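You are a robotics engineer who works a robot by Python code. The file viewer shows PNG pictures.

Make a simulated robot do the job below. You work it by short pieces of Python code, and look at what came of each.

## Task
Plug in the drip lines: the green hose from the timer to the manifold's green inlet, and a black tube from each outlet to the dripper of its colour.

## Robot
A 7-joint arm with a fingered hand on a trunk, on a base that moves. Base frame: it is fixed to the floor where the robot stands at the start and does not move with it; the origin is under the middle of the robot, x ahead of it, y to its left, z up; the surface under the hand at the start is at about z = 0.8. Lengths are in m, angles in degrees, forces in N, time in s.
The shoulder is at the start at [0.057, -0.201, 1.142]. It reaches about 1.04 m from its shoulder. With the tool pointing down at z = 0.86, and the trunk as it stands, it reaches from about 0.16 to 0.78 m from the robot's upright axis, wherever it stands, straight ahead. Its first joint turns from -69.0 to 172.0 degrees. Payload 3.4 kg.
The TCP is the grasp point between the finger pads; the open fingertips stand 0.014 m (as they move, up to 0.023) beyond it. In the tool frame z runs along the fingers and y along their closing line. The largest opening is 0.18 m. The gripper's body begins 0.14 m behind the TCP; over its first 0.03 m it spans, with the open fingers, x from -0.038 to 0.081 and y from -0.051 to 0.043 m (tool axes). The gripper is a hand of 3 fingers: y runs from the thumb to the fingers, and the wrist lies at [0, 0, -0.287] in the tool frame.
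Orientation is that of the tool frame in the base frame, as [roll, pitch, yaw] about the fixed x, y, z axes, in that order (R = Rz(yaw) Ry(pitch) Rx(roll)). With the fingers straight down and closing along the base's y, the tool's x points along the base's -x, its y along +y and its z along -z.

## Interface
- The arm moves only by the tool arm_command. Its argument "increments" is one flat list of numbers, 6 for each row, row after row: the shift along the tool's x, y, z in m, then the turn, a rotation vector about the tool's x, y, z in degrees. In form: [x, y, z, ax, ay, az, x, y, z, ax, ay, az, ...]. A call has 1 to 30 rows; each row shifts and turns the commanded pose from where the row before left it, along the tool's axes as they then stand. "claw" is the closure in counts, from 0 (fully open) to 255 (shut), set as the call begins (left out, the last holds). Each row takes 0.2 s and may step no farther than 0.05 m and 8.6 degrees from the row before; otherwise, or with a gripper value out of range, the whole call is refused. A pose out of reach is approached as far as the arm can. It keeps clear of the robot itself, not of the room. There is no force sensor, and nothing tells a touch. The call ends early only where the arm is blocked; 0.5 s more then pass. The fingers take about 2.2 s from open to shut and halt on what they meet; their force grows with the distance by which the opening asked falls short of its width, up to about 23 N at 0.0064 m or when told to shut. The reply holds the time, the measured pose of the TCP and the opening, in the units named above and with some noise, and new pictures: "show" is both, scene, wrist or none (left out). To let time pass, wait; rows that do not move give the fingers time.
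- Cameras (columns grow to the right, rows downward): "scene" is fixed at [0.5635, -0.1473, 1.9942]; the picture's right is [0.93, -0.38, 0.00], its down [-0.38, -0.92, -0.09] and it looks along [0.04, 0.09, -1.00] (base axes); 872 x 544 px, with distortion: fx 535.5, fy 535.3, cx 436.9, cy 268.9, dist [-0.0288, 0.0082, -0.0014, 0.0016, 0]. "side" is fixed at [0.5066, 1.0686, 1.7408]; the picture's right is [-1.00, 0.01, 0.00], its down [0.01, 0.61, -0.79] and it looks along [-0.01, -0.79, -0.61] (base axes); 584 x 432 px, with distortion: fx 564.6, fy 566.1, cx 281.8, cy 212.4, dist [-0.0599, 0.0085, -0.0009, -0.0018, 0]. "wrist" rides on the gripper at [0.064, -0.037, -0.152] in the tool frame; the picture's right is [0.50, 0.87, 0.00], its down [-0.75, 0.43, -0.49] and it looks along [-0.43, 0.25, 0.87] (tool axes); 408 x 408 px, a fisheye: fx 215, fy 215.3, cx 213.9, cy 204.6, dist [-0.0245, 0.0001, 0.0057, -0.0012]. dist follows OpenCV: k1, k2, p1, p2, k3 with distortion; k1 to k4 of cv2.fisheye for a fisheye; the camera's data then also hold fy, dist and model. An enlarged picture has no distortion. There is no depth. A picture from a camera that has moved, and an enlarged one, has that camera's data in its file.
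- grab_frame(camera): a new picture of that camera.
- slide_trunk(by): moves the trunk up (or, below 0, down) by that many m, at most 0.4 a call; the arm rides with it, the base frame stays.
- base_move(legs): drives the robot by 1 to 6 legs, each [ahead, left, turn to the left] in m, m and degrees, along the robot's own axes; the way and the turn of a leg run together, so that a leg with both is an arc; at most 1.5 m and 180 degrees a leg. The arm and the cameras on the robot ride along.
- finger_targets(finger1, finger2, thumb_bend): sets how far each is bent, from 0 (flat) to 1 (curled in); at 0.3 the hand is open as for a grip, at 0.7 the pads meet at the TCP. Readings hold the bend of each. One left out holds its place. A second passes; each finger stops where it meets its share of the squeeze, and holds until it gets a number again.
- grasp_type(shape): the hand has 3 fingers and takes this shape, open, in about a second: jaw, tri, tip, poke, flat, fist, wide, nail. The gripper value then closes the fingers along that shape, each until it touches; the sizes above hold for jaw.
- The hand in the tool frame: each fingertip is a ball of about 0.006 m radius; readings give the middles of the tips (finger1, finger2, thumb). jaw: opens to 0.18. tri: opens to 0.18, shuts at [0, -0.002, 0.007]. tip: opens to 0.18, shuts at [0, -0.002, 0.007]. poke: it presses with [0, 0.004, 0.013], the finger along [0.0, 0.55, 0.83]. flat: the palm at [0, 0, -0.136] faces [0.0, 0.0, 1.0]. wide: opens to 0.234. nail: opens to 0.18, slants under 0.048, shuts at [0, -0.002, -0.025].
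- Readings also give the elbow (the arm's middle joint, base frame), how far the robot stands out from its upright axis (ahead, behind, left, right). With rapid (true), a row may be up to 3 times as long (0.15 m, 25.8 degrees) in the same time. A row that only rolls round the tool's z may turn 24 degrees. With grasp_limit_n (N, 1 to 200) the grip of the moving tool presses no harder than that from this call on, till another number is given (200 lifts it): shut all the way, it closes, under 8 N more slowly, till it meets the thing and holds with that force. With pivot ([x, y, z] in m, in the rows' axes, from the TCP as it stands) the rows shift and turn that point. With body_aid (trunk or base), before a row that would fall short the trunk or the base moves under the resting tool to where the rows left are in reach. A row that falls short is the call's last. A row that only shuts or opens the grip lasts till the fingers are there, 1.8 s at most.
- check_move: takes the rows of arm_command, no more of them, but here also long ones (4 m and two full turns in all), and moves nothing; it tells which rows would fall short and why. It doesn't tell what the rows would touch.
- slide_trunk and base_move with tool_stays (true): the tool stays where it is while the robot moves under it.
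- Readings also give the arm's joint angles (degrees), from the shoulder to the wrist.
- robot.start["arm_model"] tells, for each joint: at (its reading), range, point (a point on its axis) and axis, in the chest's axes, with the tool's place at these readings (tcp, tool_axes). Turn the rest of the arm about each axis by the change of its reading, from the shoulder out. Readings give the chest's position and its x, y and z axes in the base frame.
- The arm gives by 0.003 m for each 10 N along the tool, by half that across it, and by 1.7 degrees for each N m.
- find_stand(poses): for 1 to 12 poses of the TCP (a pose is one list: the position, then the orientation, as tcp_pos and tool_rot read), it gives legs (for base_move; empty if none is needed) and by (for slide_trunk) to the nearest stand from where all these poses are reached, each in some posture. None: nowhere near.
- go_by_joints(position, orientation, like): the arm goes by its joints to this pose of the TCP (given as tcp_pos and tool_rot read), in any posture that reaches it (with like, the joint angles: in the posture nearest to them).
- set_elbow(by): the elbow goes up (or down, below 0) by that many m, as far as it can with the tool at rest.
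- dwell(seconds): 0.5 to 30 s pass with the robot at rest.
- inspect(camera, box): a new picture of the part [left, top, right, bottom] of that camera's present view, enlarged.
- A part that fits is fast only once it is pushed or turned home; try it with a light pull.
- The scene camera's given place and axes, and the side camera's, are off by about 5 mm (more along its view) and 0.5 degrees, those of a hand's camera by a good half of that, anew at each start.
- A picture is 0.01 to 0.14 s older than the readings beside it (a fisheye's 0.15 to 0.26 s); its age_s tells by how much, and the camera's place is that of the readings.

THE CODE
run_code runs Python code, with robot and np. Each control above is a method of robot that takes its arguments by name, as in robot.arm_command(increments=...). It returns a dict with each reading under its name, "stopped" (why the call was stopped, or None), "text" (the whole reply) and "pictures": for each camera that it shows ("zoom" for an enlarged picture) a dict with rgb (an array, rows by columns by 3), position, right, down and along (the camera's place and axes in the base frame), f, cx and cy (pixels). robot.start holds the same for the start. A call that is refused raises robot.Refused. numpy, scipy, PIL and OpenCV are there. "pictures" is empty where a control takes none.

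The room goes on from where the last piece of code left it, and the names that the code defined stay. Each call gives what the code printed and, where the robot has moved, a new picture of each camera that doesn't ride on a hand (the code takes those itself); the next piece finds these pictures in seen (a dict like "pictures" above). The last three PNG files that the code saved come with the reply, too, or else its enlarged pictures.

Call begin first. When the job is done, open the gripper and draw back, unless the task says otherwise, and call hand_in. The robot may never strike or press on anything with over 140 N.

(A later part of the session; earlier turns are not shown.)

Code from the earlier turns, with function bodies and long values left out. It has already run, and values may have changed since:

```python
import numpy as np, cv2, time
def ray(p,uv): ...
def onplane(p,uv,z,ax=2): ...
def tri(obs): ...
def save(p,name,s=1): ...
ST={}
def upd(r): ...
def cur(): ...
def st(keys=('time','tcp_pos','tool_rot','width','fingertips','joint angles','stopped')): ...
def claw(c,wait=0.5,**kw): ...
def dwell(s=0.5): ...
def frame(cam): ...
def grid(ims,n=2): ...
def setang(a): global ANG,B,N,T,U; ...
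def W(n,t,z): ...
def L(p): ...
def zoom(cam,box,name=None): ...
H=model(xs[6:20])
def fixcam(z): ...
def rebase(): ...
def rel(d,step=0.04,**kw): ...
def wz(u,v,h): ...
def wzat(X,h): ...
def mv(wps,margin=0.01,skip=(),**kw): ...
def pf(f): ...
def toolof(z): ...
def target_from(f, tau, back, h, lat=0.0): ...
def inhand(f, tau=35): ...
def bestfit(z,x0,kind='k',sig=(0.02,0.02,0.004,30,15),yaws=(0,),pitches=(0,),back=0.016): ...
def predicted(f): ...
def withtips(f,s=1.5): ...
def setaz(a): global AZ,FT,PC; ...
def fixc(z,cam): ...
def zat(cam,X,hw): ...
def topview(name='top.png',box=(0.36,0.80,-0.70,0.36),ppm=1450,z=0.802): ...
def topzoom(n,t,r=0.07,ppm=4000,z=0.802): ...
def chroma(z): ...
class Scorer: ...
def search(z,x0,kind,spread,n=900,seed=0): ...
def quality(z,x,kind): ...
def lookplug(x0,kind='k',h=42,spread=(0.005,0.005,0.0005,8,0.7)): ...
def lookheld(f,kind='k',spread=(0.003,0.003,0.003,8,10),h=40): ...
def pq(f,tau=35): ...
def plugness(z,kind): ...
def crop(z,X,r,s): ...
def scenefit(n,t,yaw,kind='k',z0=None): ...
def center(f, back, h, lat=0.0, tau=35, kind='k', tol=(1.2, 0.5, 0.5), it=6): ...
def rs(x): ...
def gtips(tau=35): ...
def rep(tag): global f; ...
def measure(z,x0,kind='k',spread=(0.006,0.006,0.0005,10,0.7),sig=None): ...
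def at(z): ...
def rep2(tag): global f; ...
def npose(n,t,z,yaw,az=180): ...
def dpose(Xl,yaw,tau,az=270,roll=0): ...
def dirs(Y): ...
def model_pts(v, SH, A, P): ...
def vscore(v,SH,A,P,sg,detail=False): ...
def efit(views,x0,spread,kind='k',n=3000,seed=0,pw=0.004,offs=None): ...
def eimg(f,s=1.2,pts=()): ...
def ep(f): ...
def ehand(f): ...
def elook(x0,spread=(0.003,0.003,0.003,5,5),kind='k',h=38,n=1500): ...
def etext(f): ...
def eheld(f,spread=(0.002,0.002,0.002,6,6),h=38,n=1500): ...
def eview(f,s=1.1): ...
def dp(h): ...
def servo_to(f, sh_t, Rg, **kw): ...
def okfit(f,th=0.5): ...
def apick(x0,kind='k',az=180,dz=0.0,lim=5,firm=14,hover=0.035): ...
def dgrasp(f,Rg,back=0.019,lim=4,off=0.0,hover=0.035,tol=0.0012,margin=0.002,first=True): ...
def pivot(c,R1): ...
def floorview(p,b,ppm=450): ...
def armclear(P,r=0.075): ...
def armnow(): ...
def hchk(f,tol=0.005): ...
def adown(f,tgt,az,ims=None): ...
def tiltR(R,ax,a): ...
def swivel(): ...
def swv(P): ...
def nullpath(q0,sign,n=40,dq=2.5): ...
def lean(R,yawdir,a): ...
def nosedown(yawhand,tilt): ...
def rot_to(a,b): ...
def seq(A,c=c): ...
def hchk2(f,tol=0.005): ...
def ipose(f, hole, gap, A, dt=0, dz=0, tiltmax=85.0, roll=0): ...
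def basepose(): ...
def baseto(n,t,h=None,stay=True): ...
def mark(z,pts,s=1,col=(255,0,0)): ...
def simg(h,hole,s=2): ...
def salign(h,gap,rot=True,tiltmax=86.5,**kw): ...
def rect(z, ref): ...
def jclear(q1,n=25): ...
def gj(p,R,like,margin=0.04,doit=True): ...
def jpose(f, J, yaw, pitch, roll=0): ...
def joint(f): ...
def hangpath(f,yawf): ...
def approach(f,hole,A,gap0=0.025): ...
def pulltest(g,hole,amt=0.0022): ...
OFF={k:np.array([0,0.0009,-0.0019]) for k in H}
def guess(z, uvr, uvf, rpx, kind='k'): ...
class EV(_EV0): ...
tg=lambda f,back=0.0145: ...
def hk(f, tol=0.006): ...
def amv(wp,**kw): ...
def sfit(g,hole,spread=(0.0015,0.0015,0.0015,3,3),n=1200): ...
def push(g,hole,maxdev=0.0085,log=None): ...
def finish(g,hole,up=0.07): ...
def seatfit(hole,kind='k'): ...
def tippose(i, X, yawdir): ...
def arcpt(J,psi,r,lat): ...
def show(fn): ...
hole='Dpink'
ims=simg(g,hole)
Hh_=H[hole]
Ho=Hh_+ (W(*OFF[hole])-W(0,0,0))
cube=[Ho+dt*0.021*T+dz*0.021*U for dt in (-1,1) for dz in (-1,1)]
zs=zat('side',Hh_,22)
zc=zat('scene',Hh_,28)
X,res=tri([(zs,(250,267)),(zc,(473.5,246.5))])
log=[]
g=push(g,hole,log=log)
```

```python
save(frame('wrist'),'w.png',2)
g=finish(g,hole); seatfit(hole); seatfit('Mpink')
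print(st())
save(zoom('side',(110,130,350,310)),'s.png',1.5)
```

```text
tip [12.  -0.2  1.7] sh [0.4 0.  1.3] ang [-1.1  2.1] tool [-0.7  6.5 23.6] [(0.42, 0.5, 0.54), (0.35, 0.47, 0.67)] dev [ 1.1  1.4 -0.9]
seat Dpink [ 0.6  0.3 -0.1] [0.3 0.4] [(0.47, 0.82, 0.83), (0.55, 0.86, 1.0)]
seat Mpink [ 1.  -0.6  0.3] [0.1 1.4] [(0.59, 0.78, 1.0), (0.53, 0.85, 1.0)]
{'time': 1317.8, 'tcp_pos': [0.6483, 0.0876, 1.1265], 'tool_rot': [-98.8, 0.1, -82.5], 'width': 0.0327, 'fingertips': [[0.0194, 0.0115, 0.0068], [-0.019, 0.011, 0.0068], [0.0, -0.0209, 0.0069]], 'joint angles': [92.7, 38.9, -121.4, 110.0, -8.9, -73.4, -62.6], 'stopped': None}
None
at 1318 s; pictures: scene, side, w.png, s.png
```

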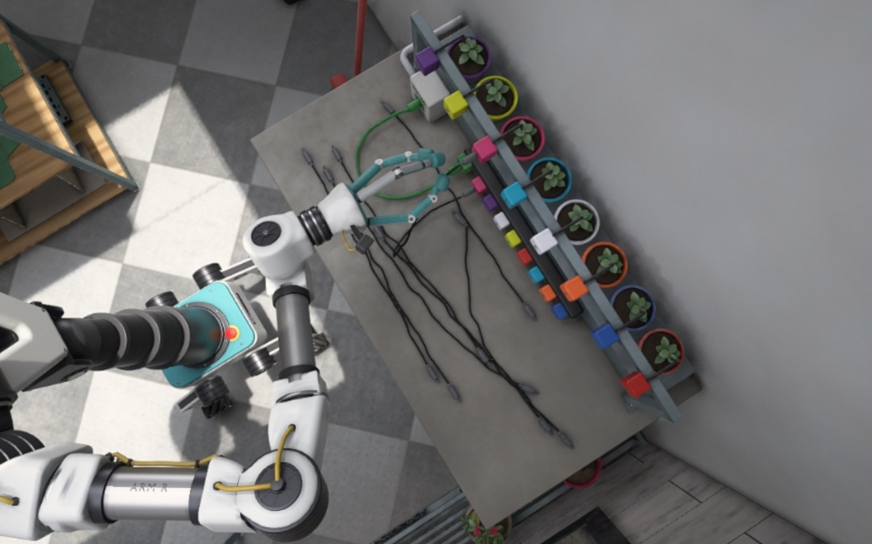

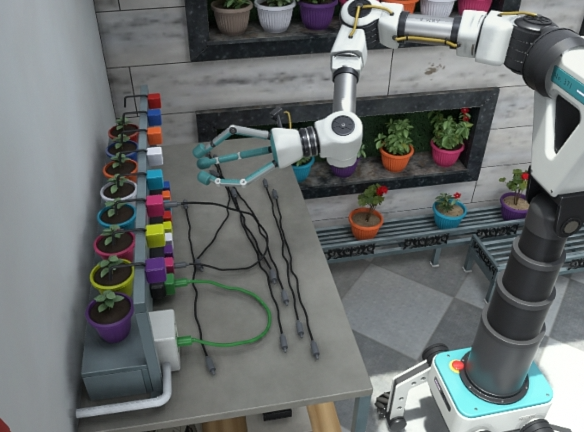

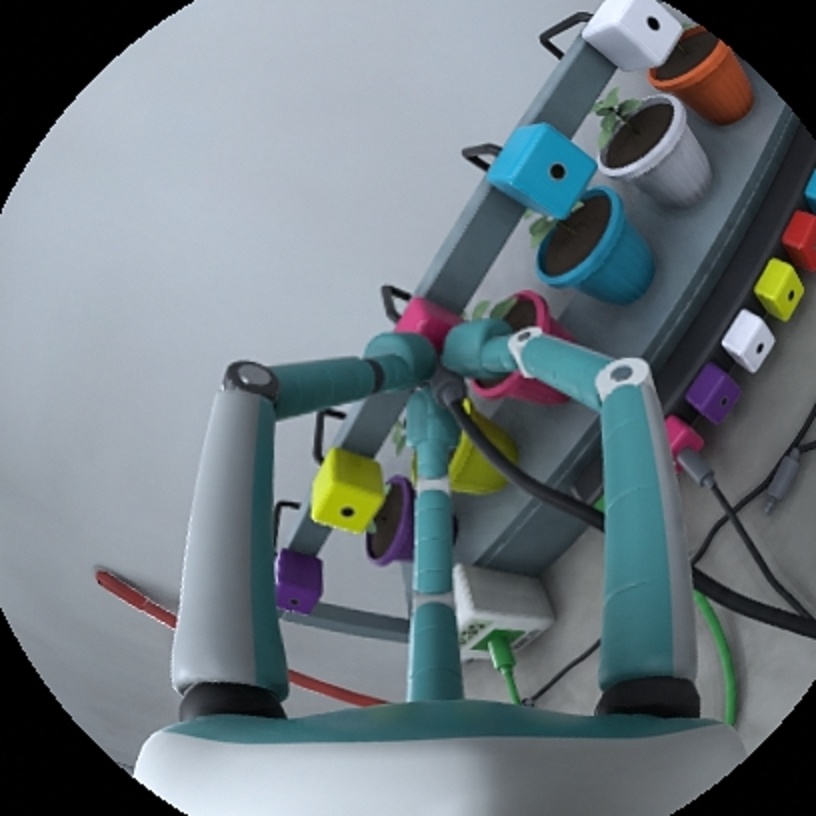

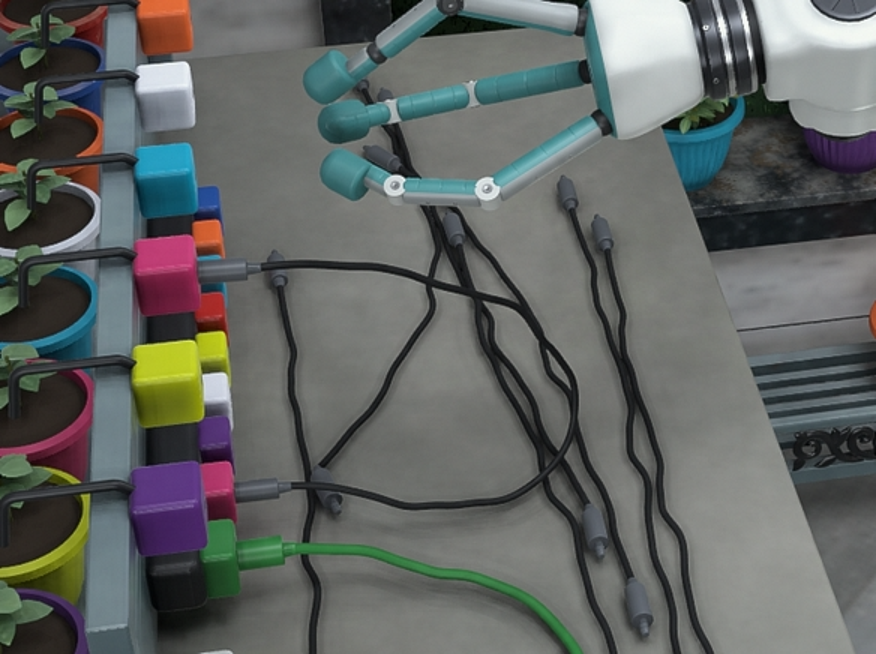

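```python
print(ST['chest position'], basepose())
mv([dpose(np.array([0.58,-0.16,1.14]),-30,65),dpose(np.array([0.50,-0.28,1.10]),-70,30),dpose(np.array([0.42,-0.40,1.02]),-90,0)],step=0.04); print(ST['joint angles'])
baseto(-0.08,-0.22,0)
mv([dpose(np.array([0.30,-0.62,1.0]),-90,0)]); print(st())
topview()
```

```text
[-0.1092, 0.0717, 1.2959] [-0.1023  0.0936  0.4874]
[91.6, 74.2, -88.7, 101.7, 90.2, -91.7, -62.4]
 base [-0.088 -0.22   0.687] None tool moved [ 0.001   0.001  -0.0009]
{'time': 1331.3, 'tcp_pos': [0.4021, -0.5603, 1.0066], 'tool_rot': [179.9, 0.4, -169.8], 'width': 0.0325, 'fingertips': [[0.0194, 0.0115, 0.0068], [-0.019, 0.011, 0.0068], [0.0, -0.0209, 0.0069]], 'joint angles': [85.0, 89.1, -85.0, 135.9, 88.9, -89.4, -43.0], 'stopped': None}
None
at 1331 s; pictures: scene, side, top.png
```

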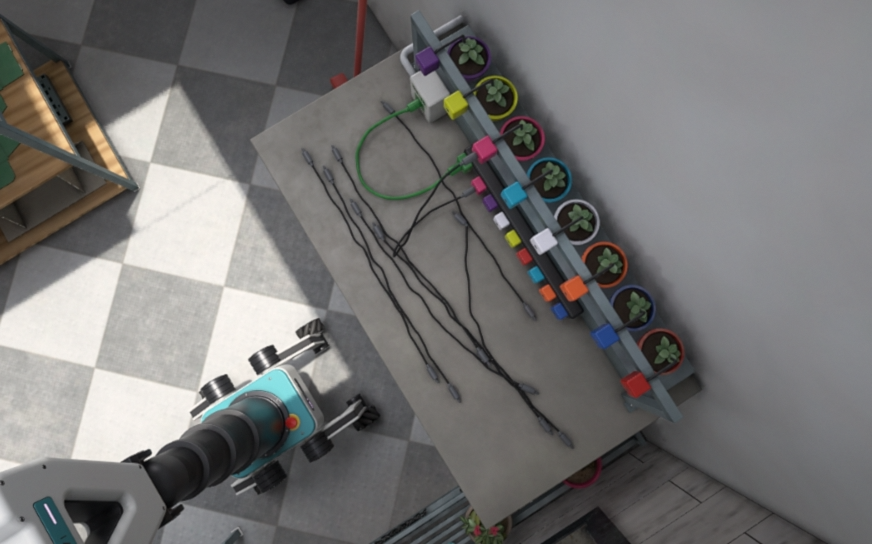

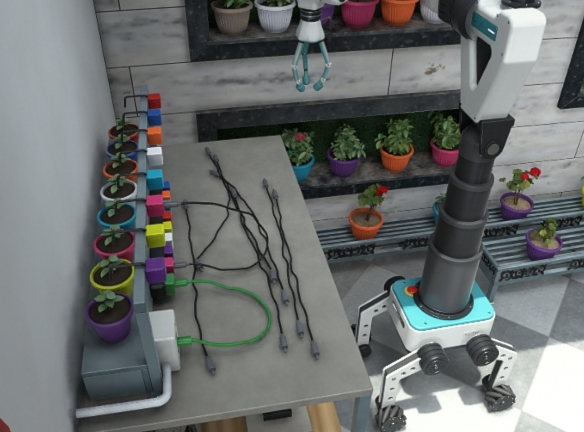

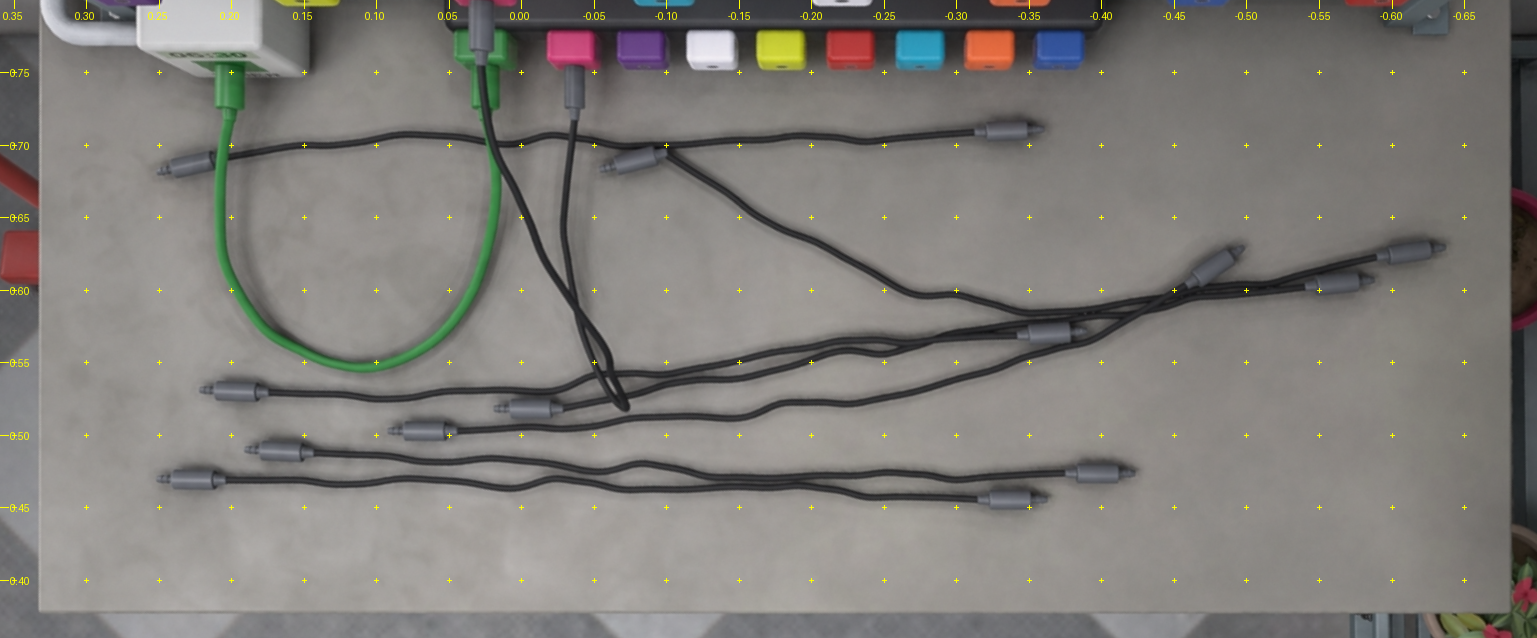

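```python
def nailpick(n,t,yaw,az,zpre=0.88):
    if ST.get('shape')!='nail':
        upd(robot.grasp_type(shape='nail'))
    claw(190,grasp_limit_n=200)
    a=np.array([np.cos(np.radians(yaw)),np.sin(np.radians(yaw))])
    x0=np.array([n+a[0]*0.0145,t+a[1]*0.0145,0.8025,yaw,0])
    amv(npose(n,t,zpre,yaw,az))
    f,ims=apick(x0,'k',az)
    save(grid(ims,len(ims)),'pick.png')
    return f
print(ST['shape'])
f=nailpick(0.474,-0.398,-90,180)
print(st())
```

```text
jaw
 tool: sh [-13.3  -2.4  12. ] a [-0.999 -0.014 -0.049] | x [  0.4745  -0.4102   0.8041 -90.7214   2.7904] [(0.44, 0.98, 1.0)] [ 0.2 -1.4  1.1]
 tool: sh [-13.3  -2.4  12. ] a [-0.999 -0.014 -0.049] | x [  0.4745  -0.4102   0.8041 -90.7214   2.7904] [(0.44, 0.98, 1.0)] [ 0.2 -1.4  1.1]
Traceback (most recent call last):
  File "code207", line 12, in <module>
    f=nailpick(0.474,-0.398,-90,180)
  File "code207", line 8, in nailpick
    f,ims=apick(x0,'k',az)
          ~~~~~^^^^^^^^^^^
Short: bad fit
at 1340 s; pictures: scene, side, bad.png
```

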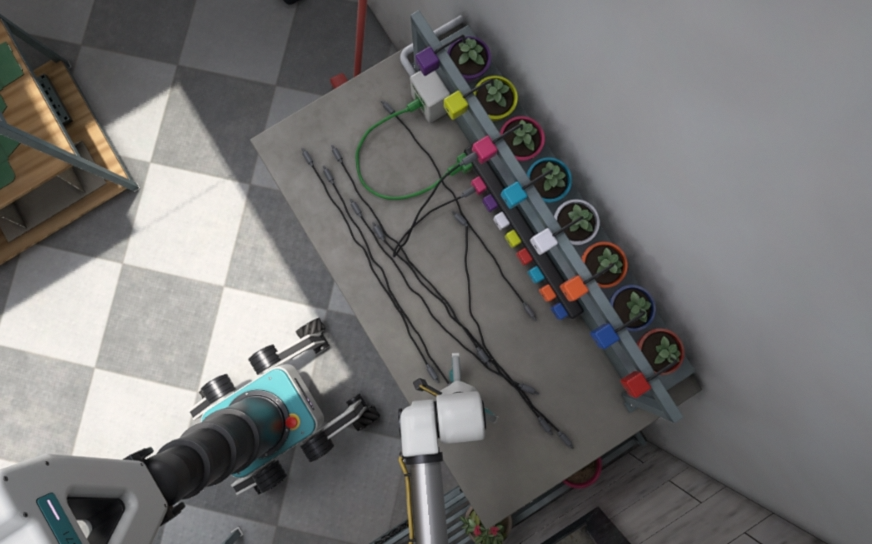

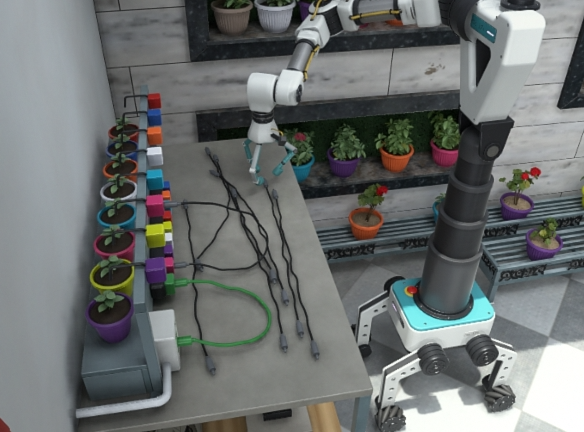

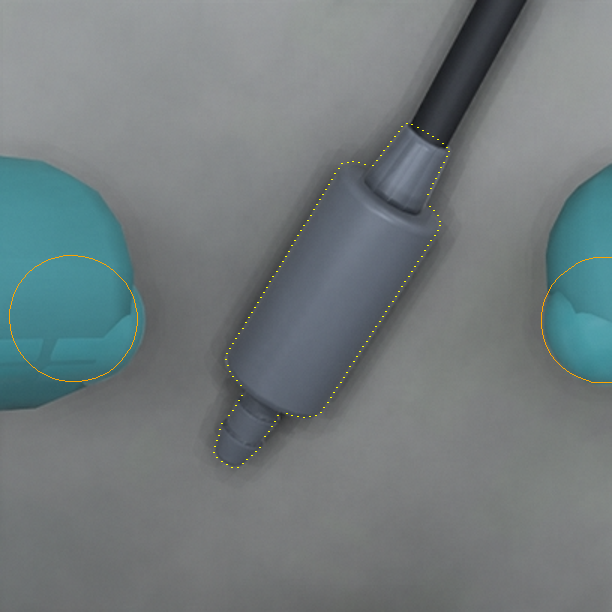

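```python
_okfit0=okfit
def okfit(f,th=0.5):
    return _okfit0(f, min(th,0.36) if f['q'][0][1]>0.78 else th)
f,ims=apick(np.array([0.4745,-0.4102,0.8025,-90.7,0]),'k',180)
save(grid(ims,len(ims)),'pick.png'); print(st())
```

```text
tool: sh [-15.4  -2.7  10.5] a [-1.    -0.004 -0.024] | x [  0.4736  -0.4099   0.805  -90.7459   1.3852] [(0.45, 0.98, 1.0)] [ 0.2 -0.5  0.8]
 tool: sh [-13.7  -3.7 -19.2] a [-1.    -0.001 -0.013] | x [  0.4734  -0.4101   0.8051 -90.6638   0.8383] [(0.45, 0.96, 1.0)] [-0.3 -2.1 -0.8]
  down [ 0.2 -3.4  0.6]
  shut [[0.0113, 0.0081, -0.0252], [-0.0087, 0.007, -0.0248], [0.0001, -0.0146, -0.025]] [ 0.1 -0.9  0.9]
 tool: sh [-19.6  -7.8 -21.3] a [-0.976 -0.205 -0.074] | x [   0.4691   -0.4144    0.8177 -102.4151    4.2334] [(0.43, 0.73, 0.56)] [ 0.3 -3.1 -0. ]
  held [[0.0096, 0.0066, -0.0264], [-0.0078, 0.0064, -0.0259], [-0.0006, -0.0138, -0.0256]]
{'time': 1348.0, 'tcp_pos': [0.5382, -0.3089, 0.7969], 'tool_rot': [-179.9, 0.0, 99.3], 'width': 0.0151, 'fingertips': [[0.0096, 0.0066, -0.0264], [-0.0078, 0.0064, -0.0259], [-0.0006, -0.0138, -0.0256]], 'joint angles': [71.4, 41.4, -96.3, 101.2, 71.2, -74.7, 64.1], 'stopped': None}
None
at 1348 s; pictures: scene, side, pick.png
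```

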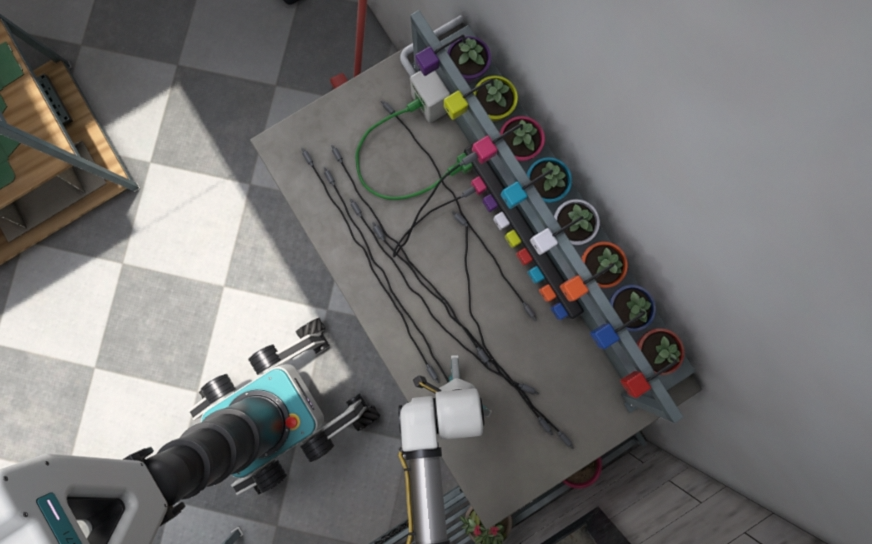

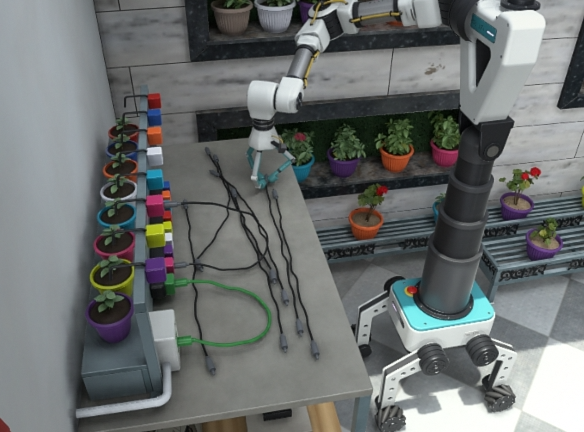

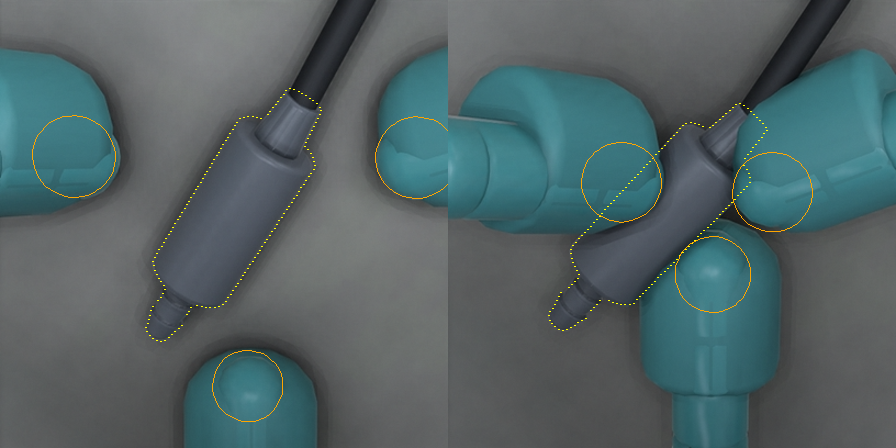

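```python
def toRight(f,ne=0.47,yaw=-90,tj=-0.815):
    f=eheld(f); J0=joint(f)
    mid=np.array([ne,min(J0[1]-0.12,-0.55),0.825])
    amv(jpose(f,mid,yaw,0),step=0.03); hchk(f,0.007)
    amv(jpose(f,np.array([ne,-0.70,0.82]),yaw,0),step=0.03); hchk(f,0.007)
    amv(jpose(f,np.array([ne,tj,0.80]),yaw,-5),step=0.02)
    amv(jpose(f,np.array([ne,tj+0.025,0.735]),yaw,-12),step=0.015); dwell(); hchk(f,0.007)
    return f
f=toRight(f,0.47); print(st())
save(zat('side',W(0.47,-0.70,0.78),45),'s.png',1.5)
save(frame('wrist'),'w.png',2)
```

```text
tool: sh [-20.1  -8.5 -20.5] a [-0.972 -0.224 -0.068] | x [  0.4685  -0.5886   0.8249 -90.7751  -2.4628] [(0.43, 0.77, 0.56)] [ 0.2 -1.1  0.6]
 tool: sh [-20.1  -9.3 -21.1] a [-0.966 -0.24  -0.094] | x [  0.4699  -0.7378   0.8203 -91.7319  -0.5917] [(0.5, 0.75, 0.56)] [ 1.2 -1.8  1.3]
would fall short: row 1 (row 1: the arm is stretched; short by 0.024 m and 2.0 degrees; the last pose is in reach with the trunk moved by -0.15 m; with body_aid the robot looks for a place from which the rows are in reach)
fingertips at the last pose, as now bent (base frame): [[0.605, -0.706, 0.742], [0.611, -0.721, 0.737], [0.59, -0.721, 0.738]]
Traceback (most recent call last):
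  File "code209", line 9, in <module>
    f=toRight(f,0.47); print(st())
  File "code209", line 7, in toRight
    amv(jpose(f,np.array([ne,tj+0.025,0.735]),yaw,-12),step=0.015); dwell(); hchk(f,0.007)
    ~~~^^^^^^^^^^^^^^^^^^^^^^^^^^^^^^^^^^^^^^^^^^^^^^^^^^^^^^^^^^^
  File "code178", line 11, in amv
    r=mv(wp,**kw); a=armnow()
Short
at 1354 s; pictures: scene, side, 2656_zoom.png, 2660_zoom.png, 2664_zoom.png
```

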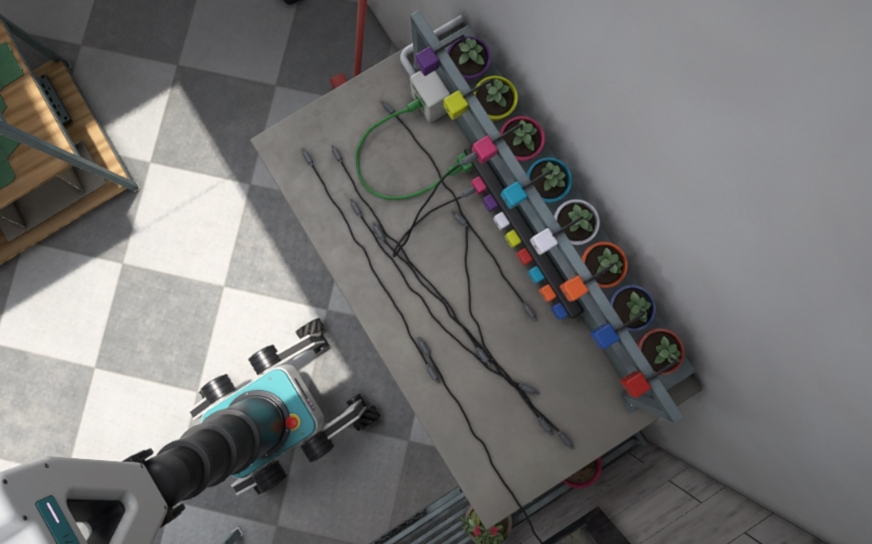

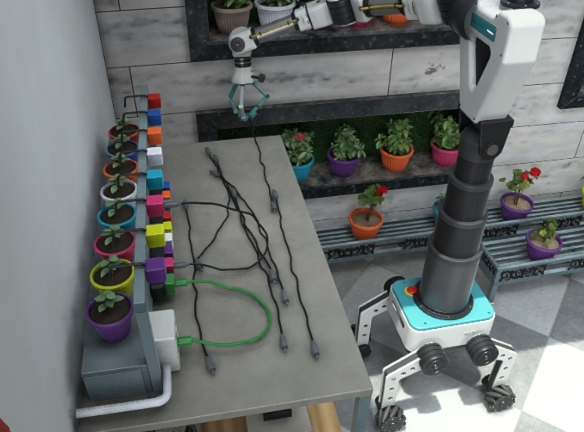

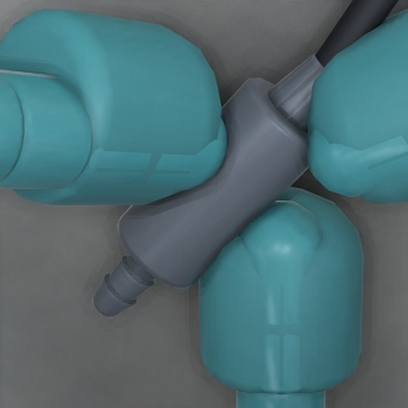

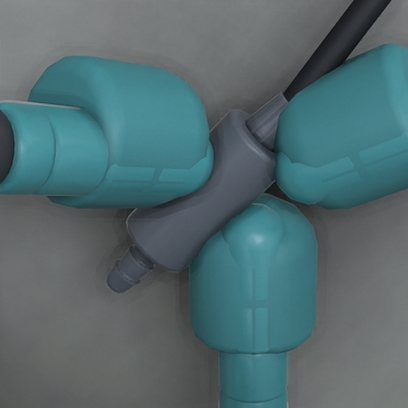

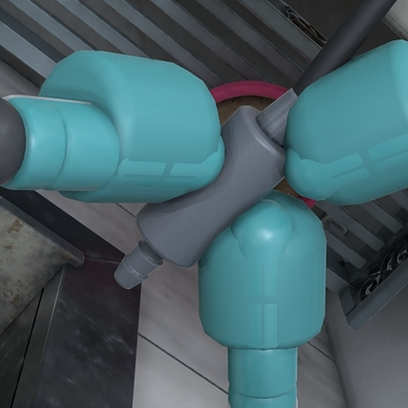

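```python
baseto(0.02,-0.24,0)
f=eheld(f); print(etext(f))
amv(jpose(f,np.array([0.47,-0.79,0.735]),-90,-12),step=0.015); dwell()
save(zat('side',W(0.47,-0.70,0.78),45),'s0.png',1.2)
claw(150,wait=1.0)
rel((0,-0.01,0.06),step=0.02); dwell(1.0)
save(zat('side',W(0.47,-0.70,0.78),45),'s.png',1.2)
save(frame('wrist'),'w.png',2); print(st())
```

```text
base [ 0.026 -0.244 -0.213] None tool moved [ 0.0001 -0.     -0.0005]
 tool: sh [-20.6  -9.4 -20.9] a [-0.97  -0.233 -0.067] | x [  0.4663  -0.8533   0.7963 -91.3436  -7.2193] [(0.49, 0.71, 0.58)] [0. 0. 0.]
None
{'time': 1365.8, 'tcp_pos': [0.6055, -0.7177, 0.7732], 'tool_rot': [176.2, -15.3, 114.1], 'width': 0.0725, 'fingertips': [[0.0383, 0.0208, 0.0071], [-0.0375, 0.0224, 0.0077], [-0.0005, -0.0441, 0.007]], 'joint angles': [59.3, 75.2, -85.2, 79.1, 104.1, -63.2, -17.4], 'stopped': None}
None
at 1366 s; pictures: scene, side, s0.png, s.png, w.png
```

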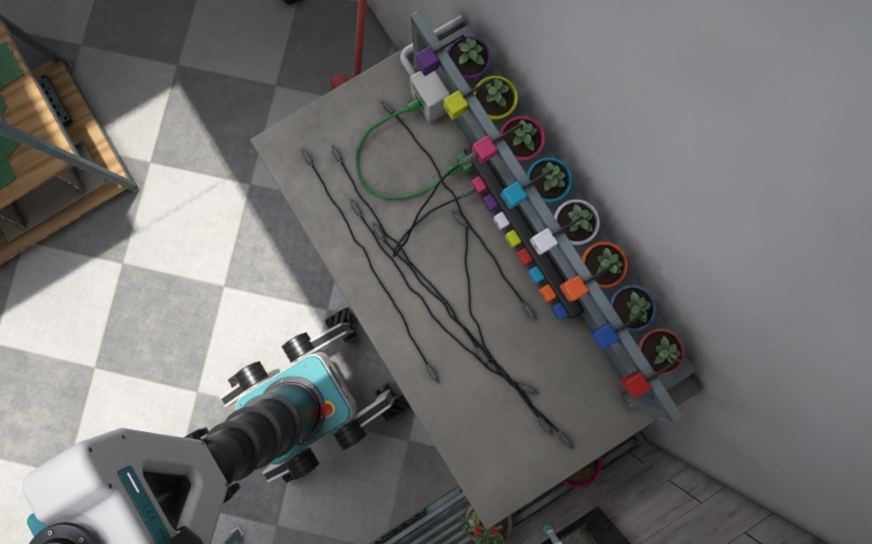

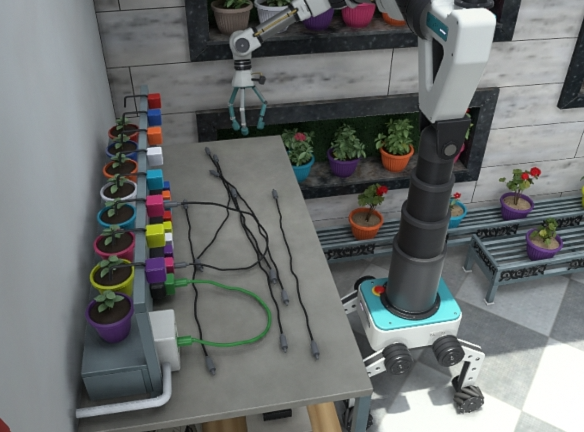

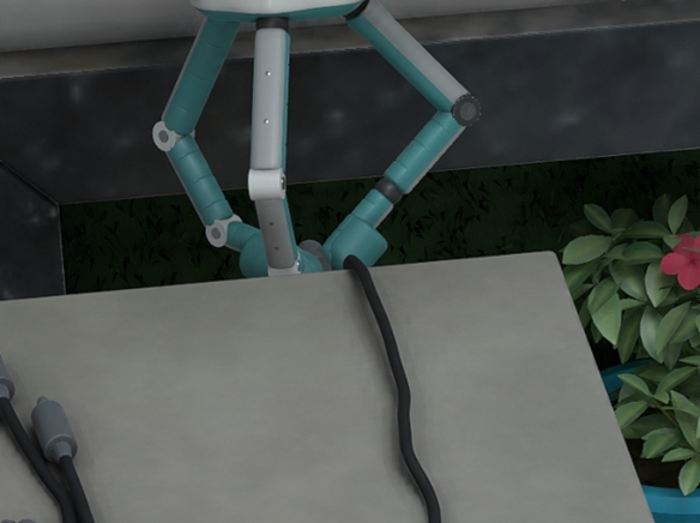

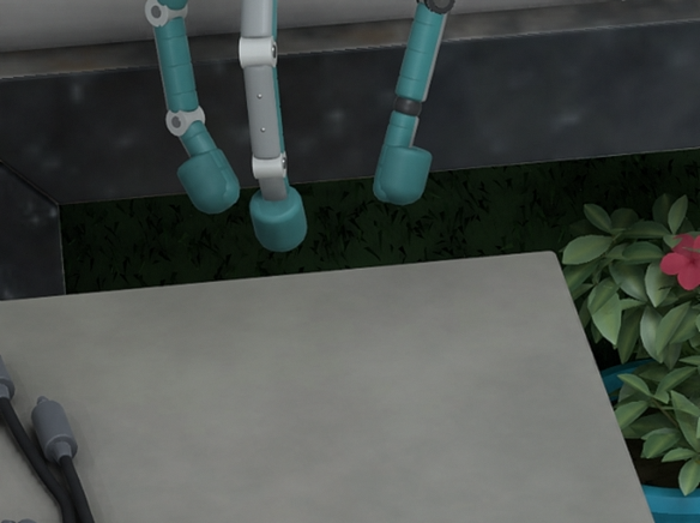

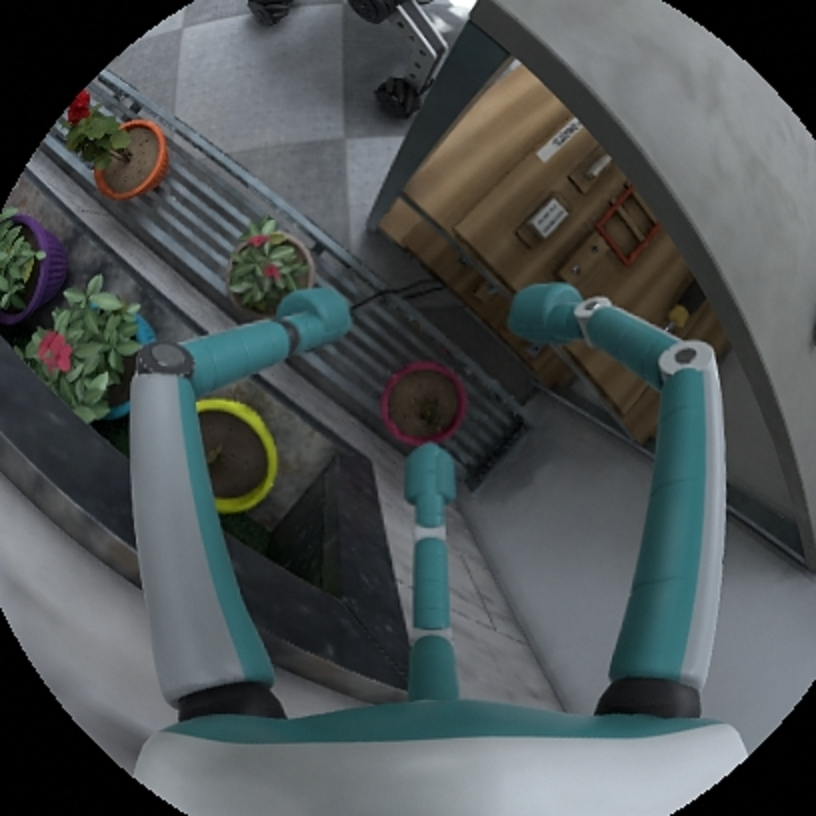

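```python
rel((0.0,0.0,0.04))
claw(0,wait=1.0)
w=frame('wrist'); save(w,'w.png',2)
z1=wz(195,150,50); save(z1,'a.png',2)
```

```text
at 1369 s; pictures: scene, side, w.png, a.png
```

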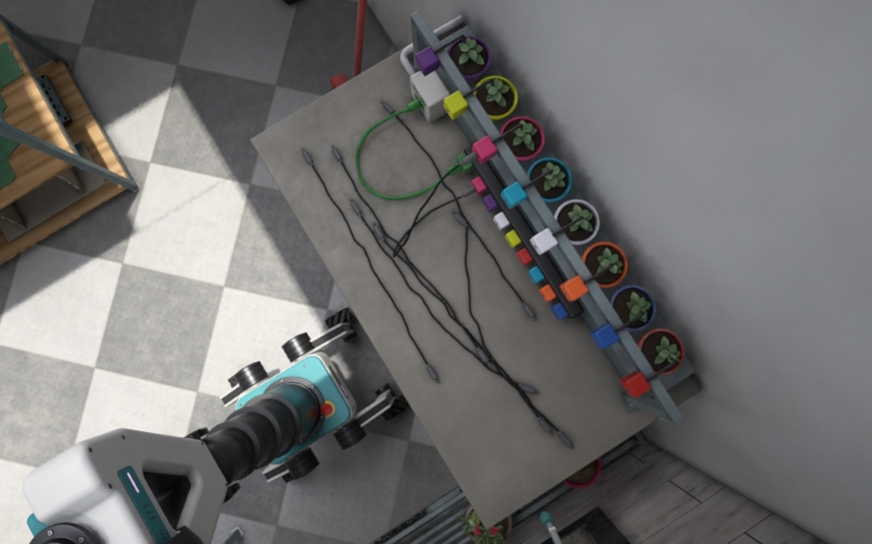

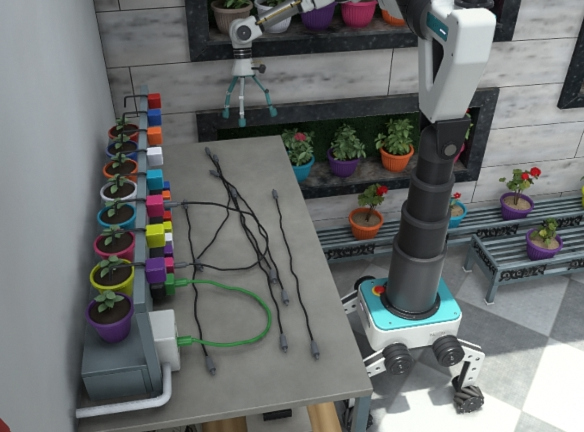

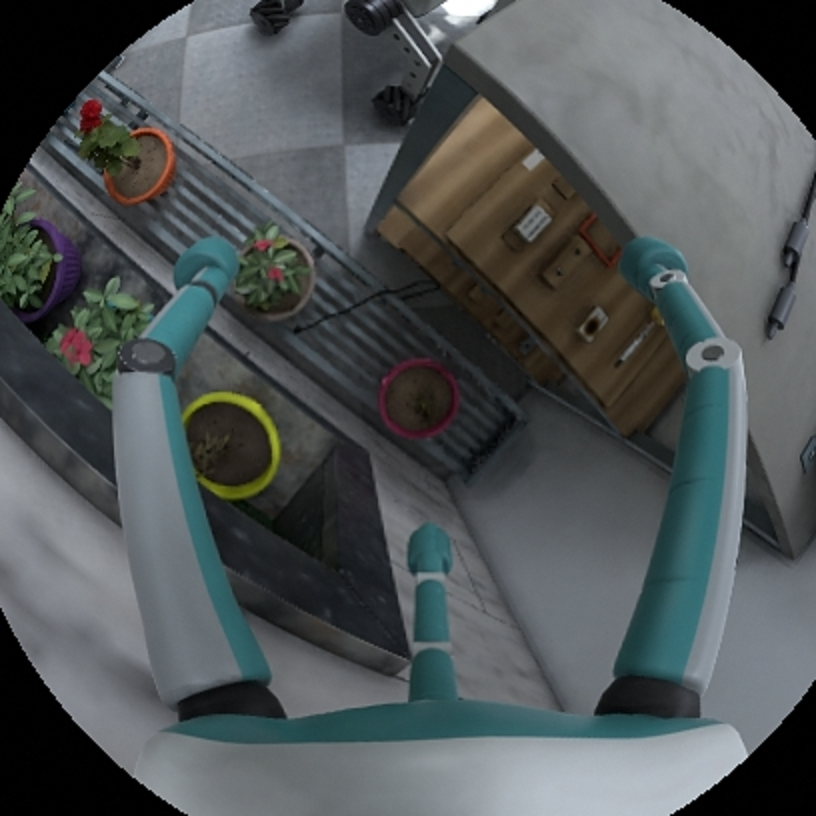

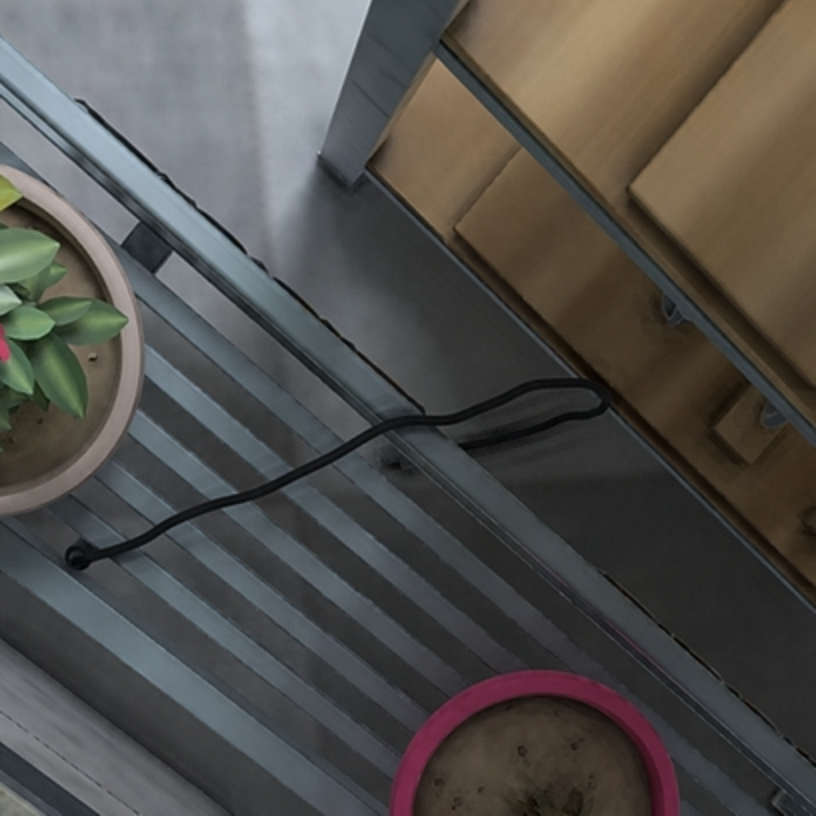

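```python
w1=fixcam(w); 
print(L(np.array(z1['position'])))
claw(120,wait=0.5)
amv(dpose(np.array([0.50,-0.84,0.78]),-90,0,180))
upd(robot.slide_trunk(by=-0.10)); rebase(); print(st(), L(cur()[0]), ST['chest position'], armnow())
dwell()
w2=frame('wrist'); save(w2,'w.png',2)
```

```text
[ 0.4209 -0.7998  0.9761]
{'time': 1374.9, 'tcp_pos': [0.6343, -0.7426, 0.688], 'tool_rot': [-179.9, 0.0, 99.7], 'width': 0.0951, 'fingertips': [[0.0463, 0.0273, 0.0075], [-0.0461, 0.0276, 0.0079], [0.0, -0.0544, 0.007]], 'joint angles': [38.8, 74.6, -55.3, 88.9, 76.7, -71.0, 12.2], 'stopped': None}
None [ 0.4985 -0.8398  0.688 ] [0.0904, -0.2392, 1.1978] ((0.089, 'rwall', 'fore'), array([ 0.064, -0.452,  1.196]), array([ 0.15 , -0.815,  1.099]), [38.8, 74.6, -55.3, 88.9, 76.7, -71.0, 12.2])
at 1375 s; pictures: scene, side, w.png
```

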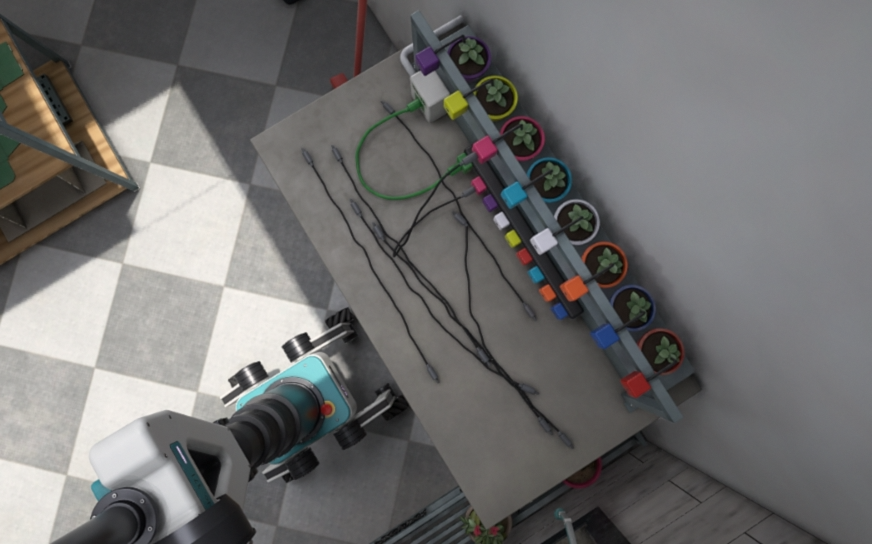

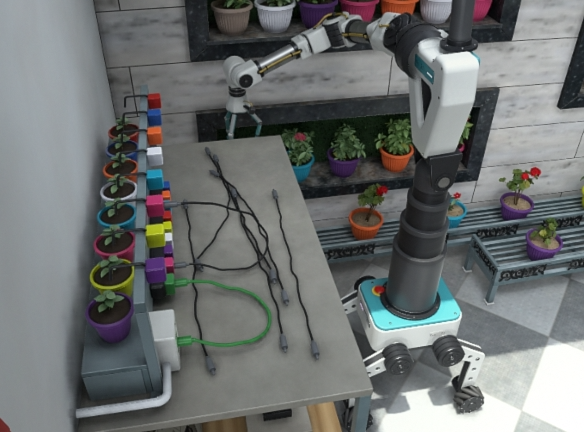

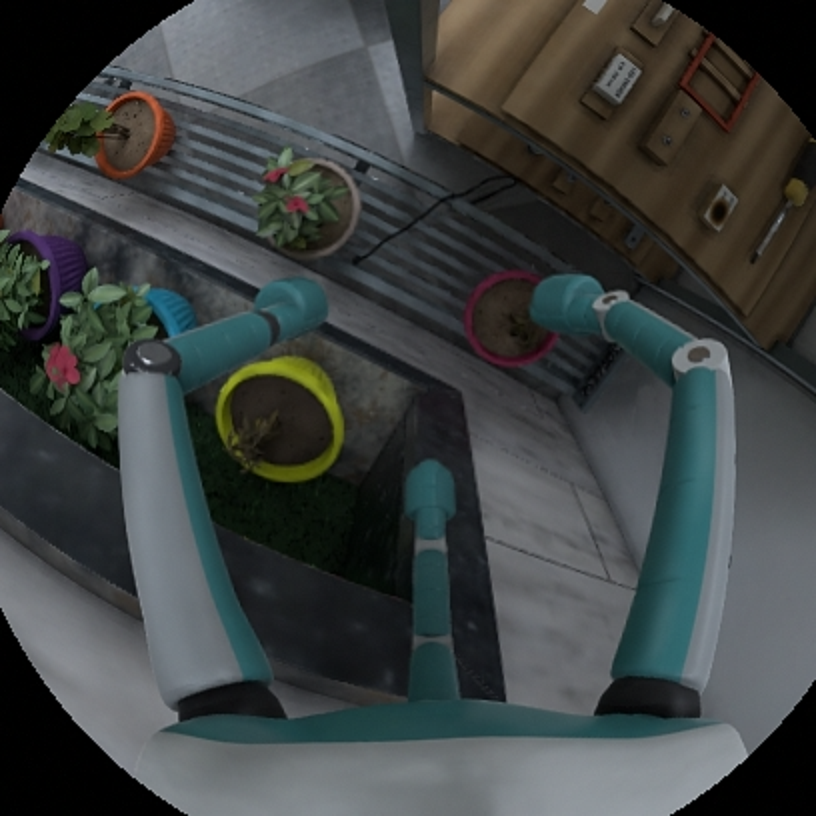

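```python
z2=wz(212,112,55); save(z2,'a.png',2); print(L(np.array(z2['position'])))
amv(dpose(np.array([0.64,-0.84,0.70]),-90,0,180)); dwell(); print(armnow())
w3=frame('wrist'); save(w3,'w.png',2)
X=onplane(z2,(204,204),0.17); print(L(X))
z3=wzat(X,55); save(z3,'b.png',2); print(L(np.array(z3['position'])))
```

```text
[ 0.4613 -0.7779  0.8415]
((0.087, 'rwall', 'fore'), array([ 0.064, -0.452,  1.196]), array([ 0.294, -0.73 ,  1.057]), [59.3, 50.0, -55.6, 52.4, 68.8, -81.8, -2.9])
[ 0.4671 -0.796   0.17  ]
[ 0.6028 -0.7805  0.8615]
at 1378 s; pictures: scene, side, a.png, w.png, b.png
```

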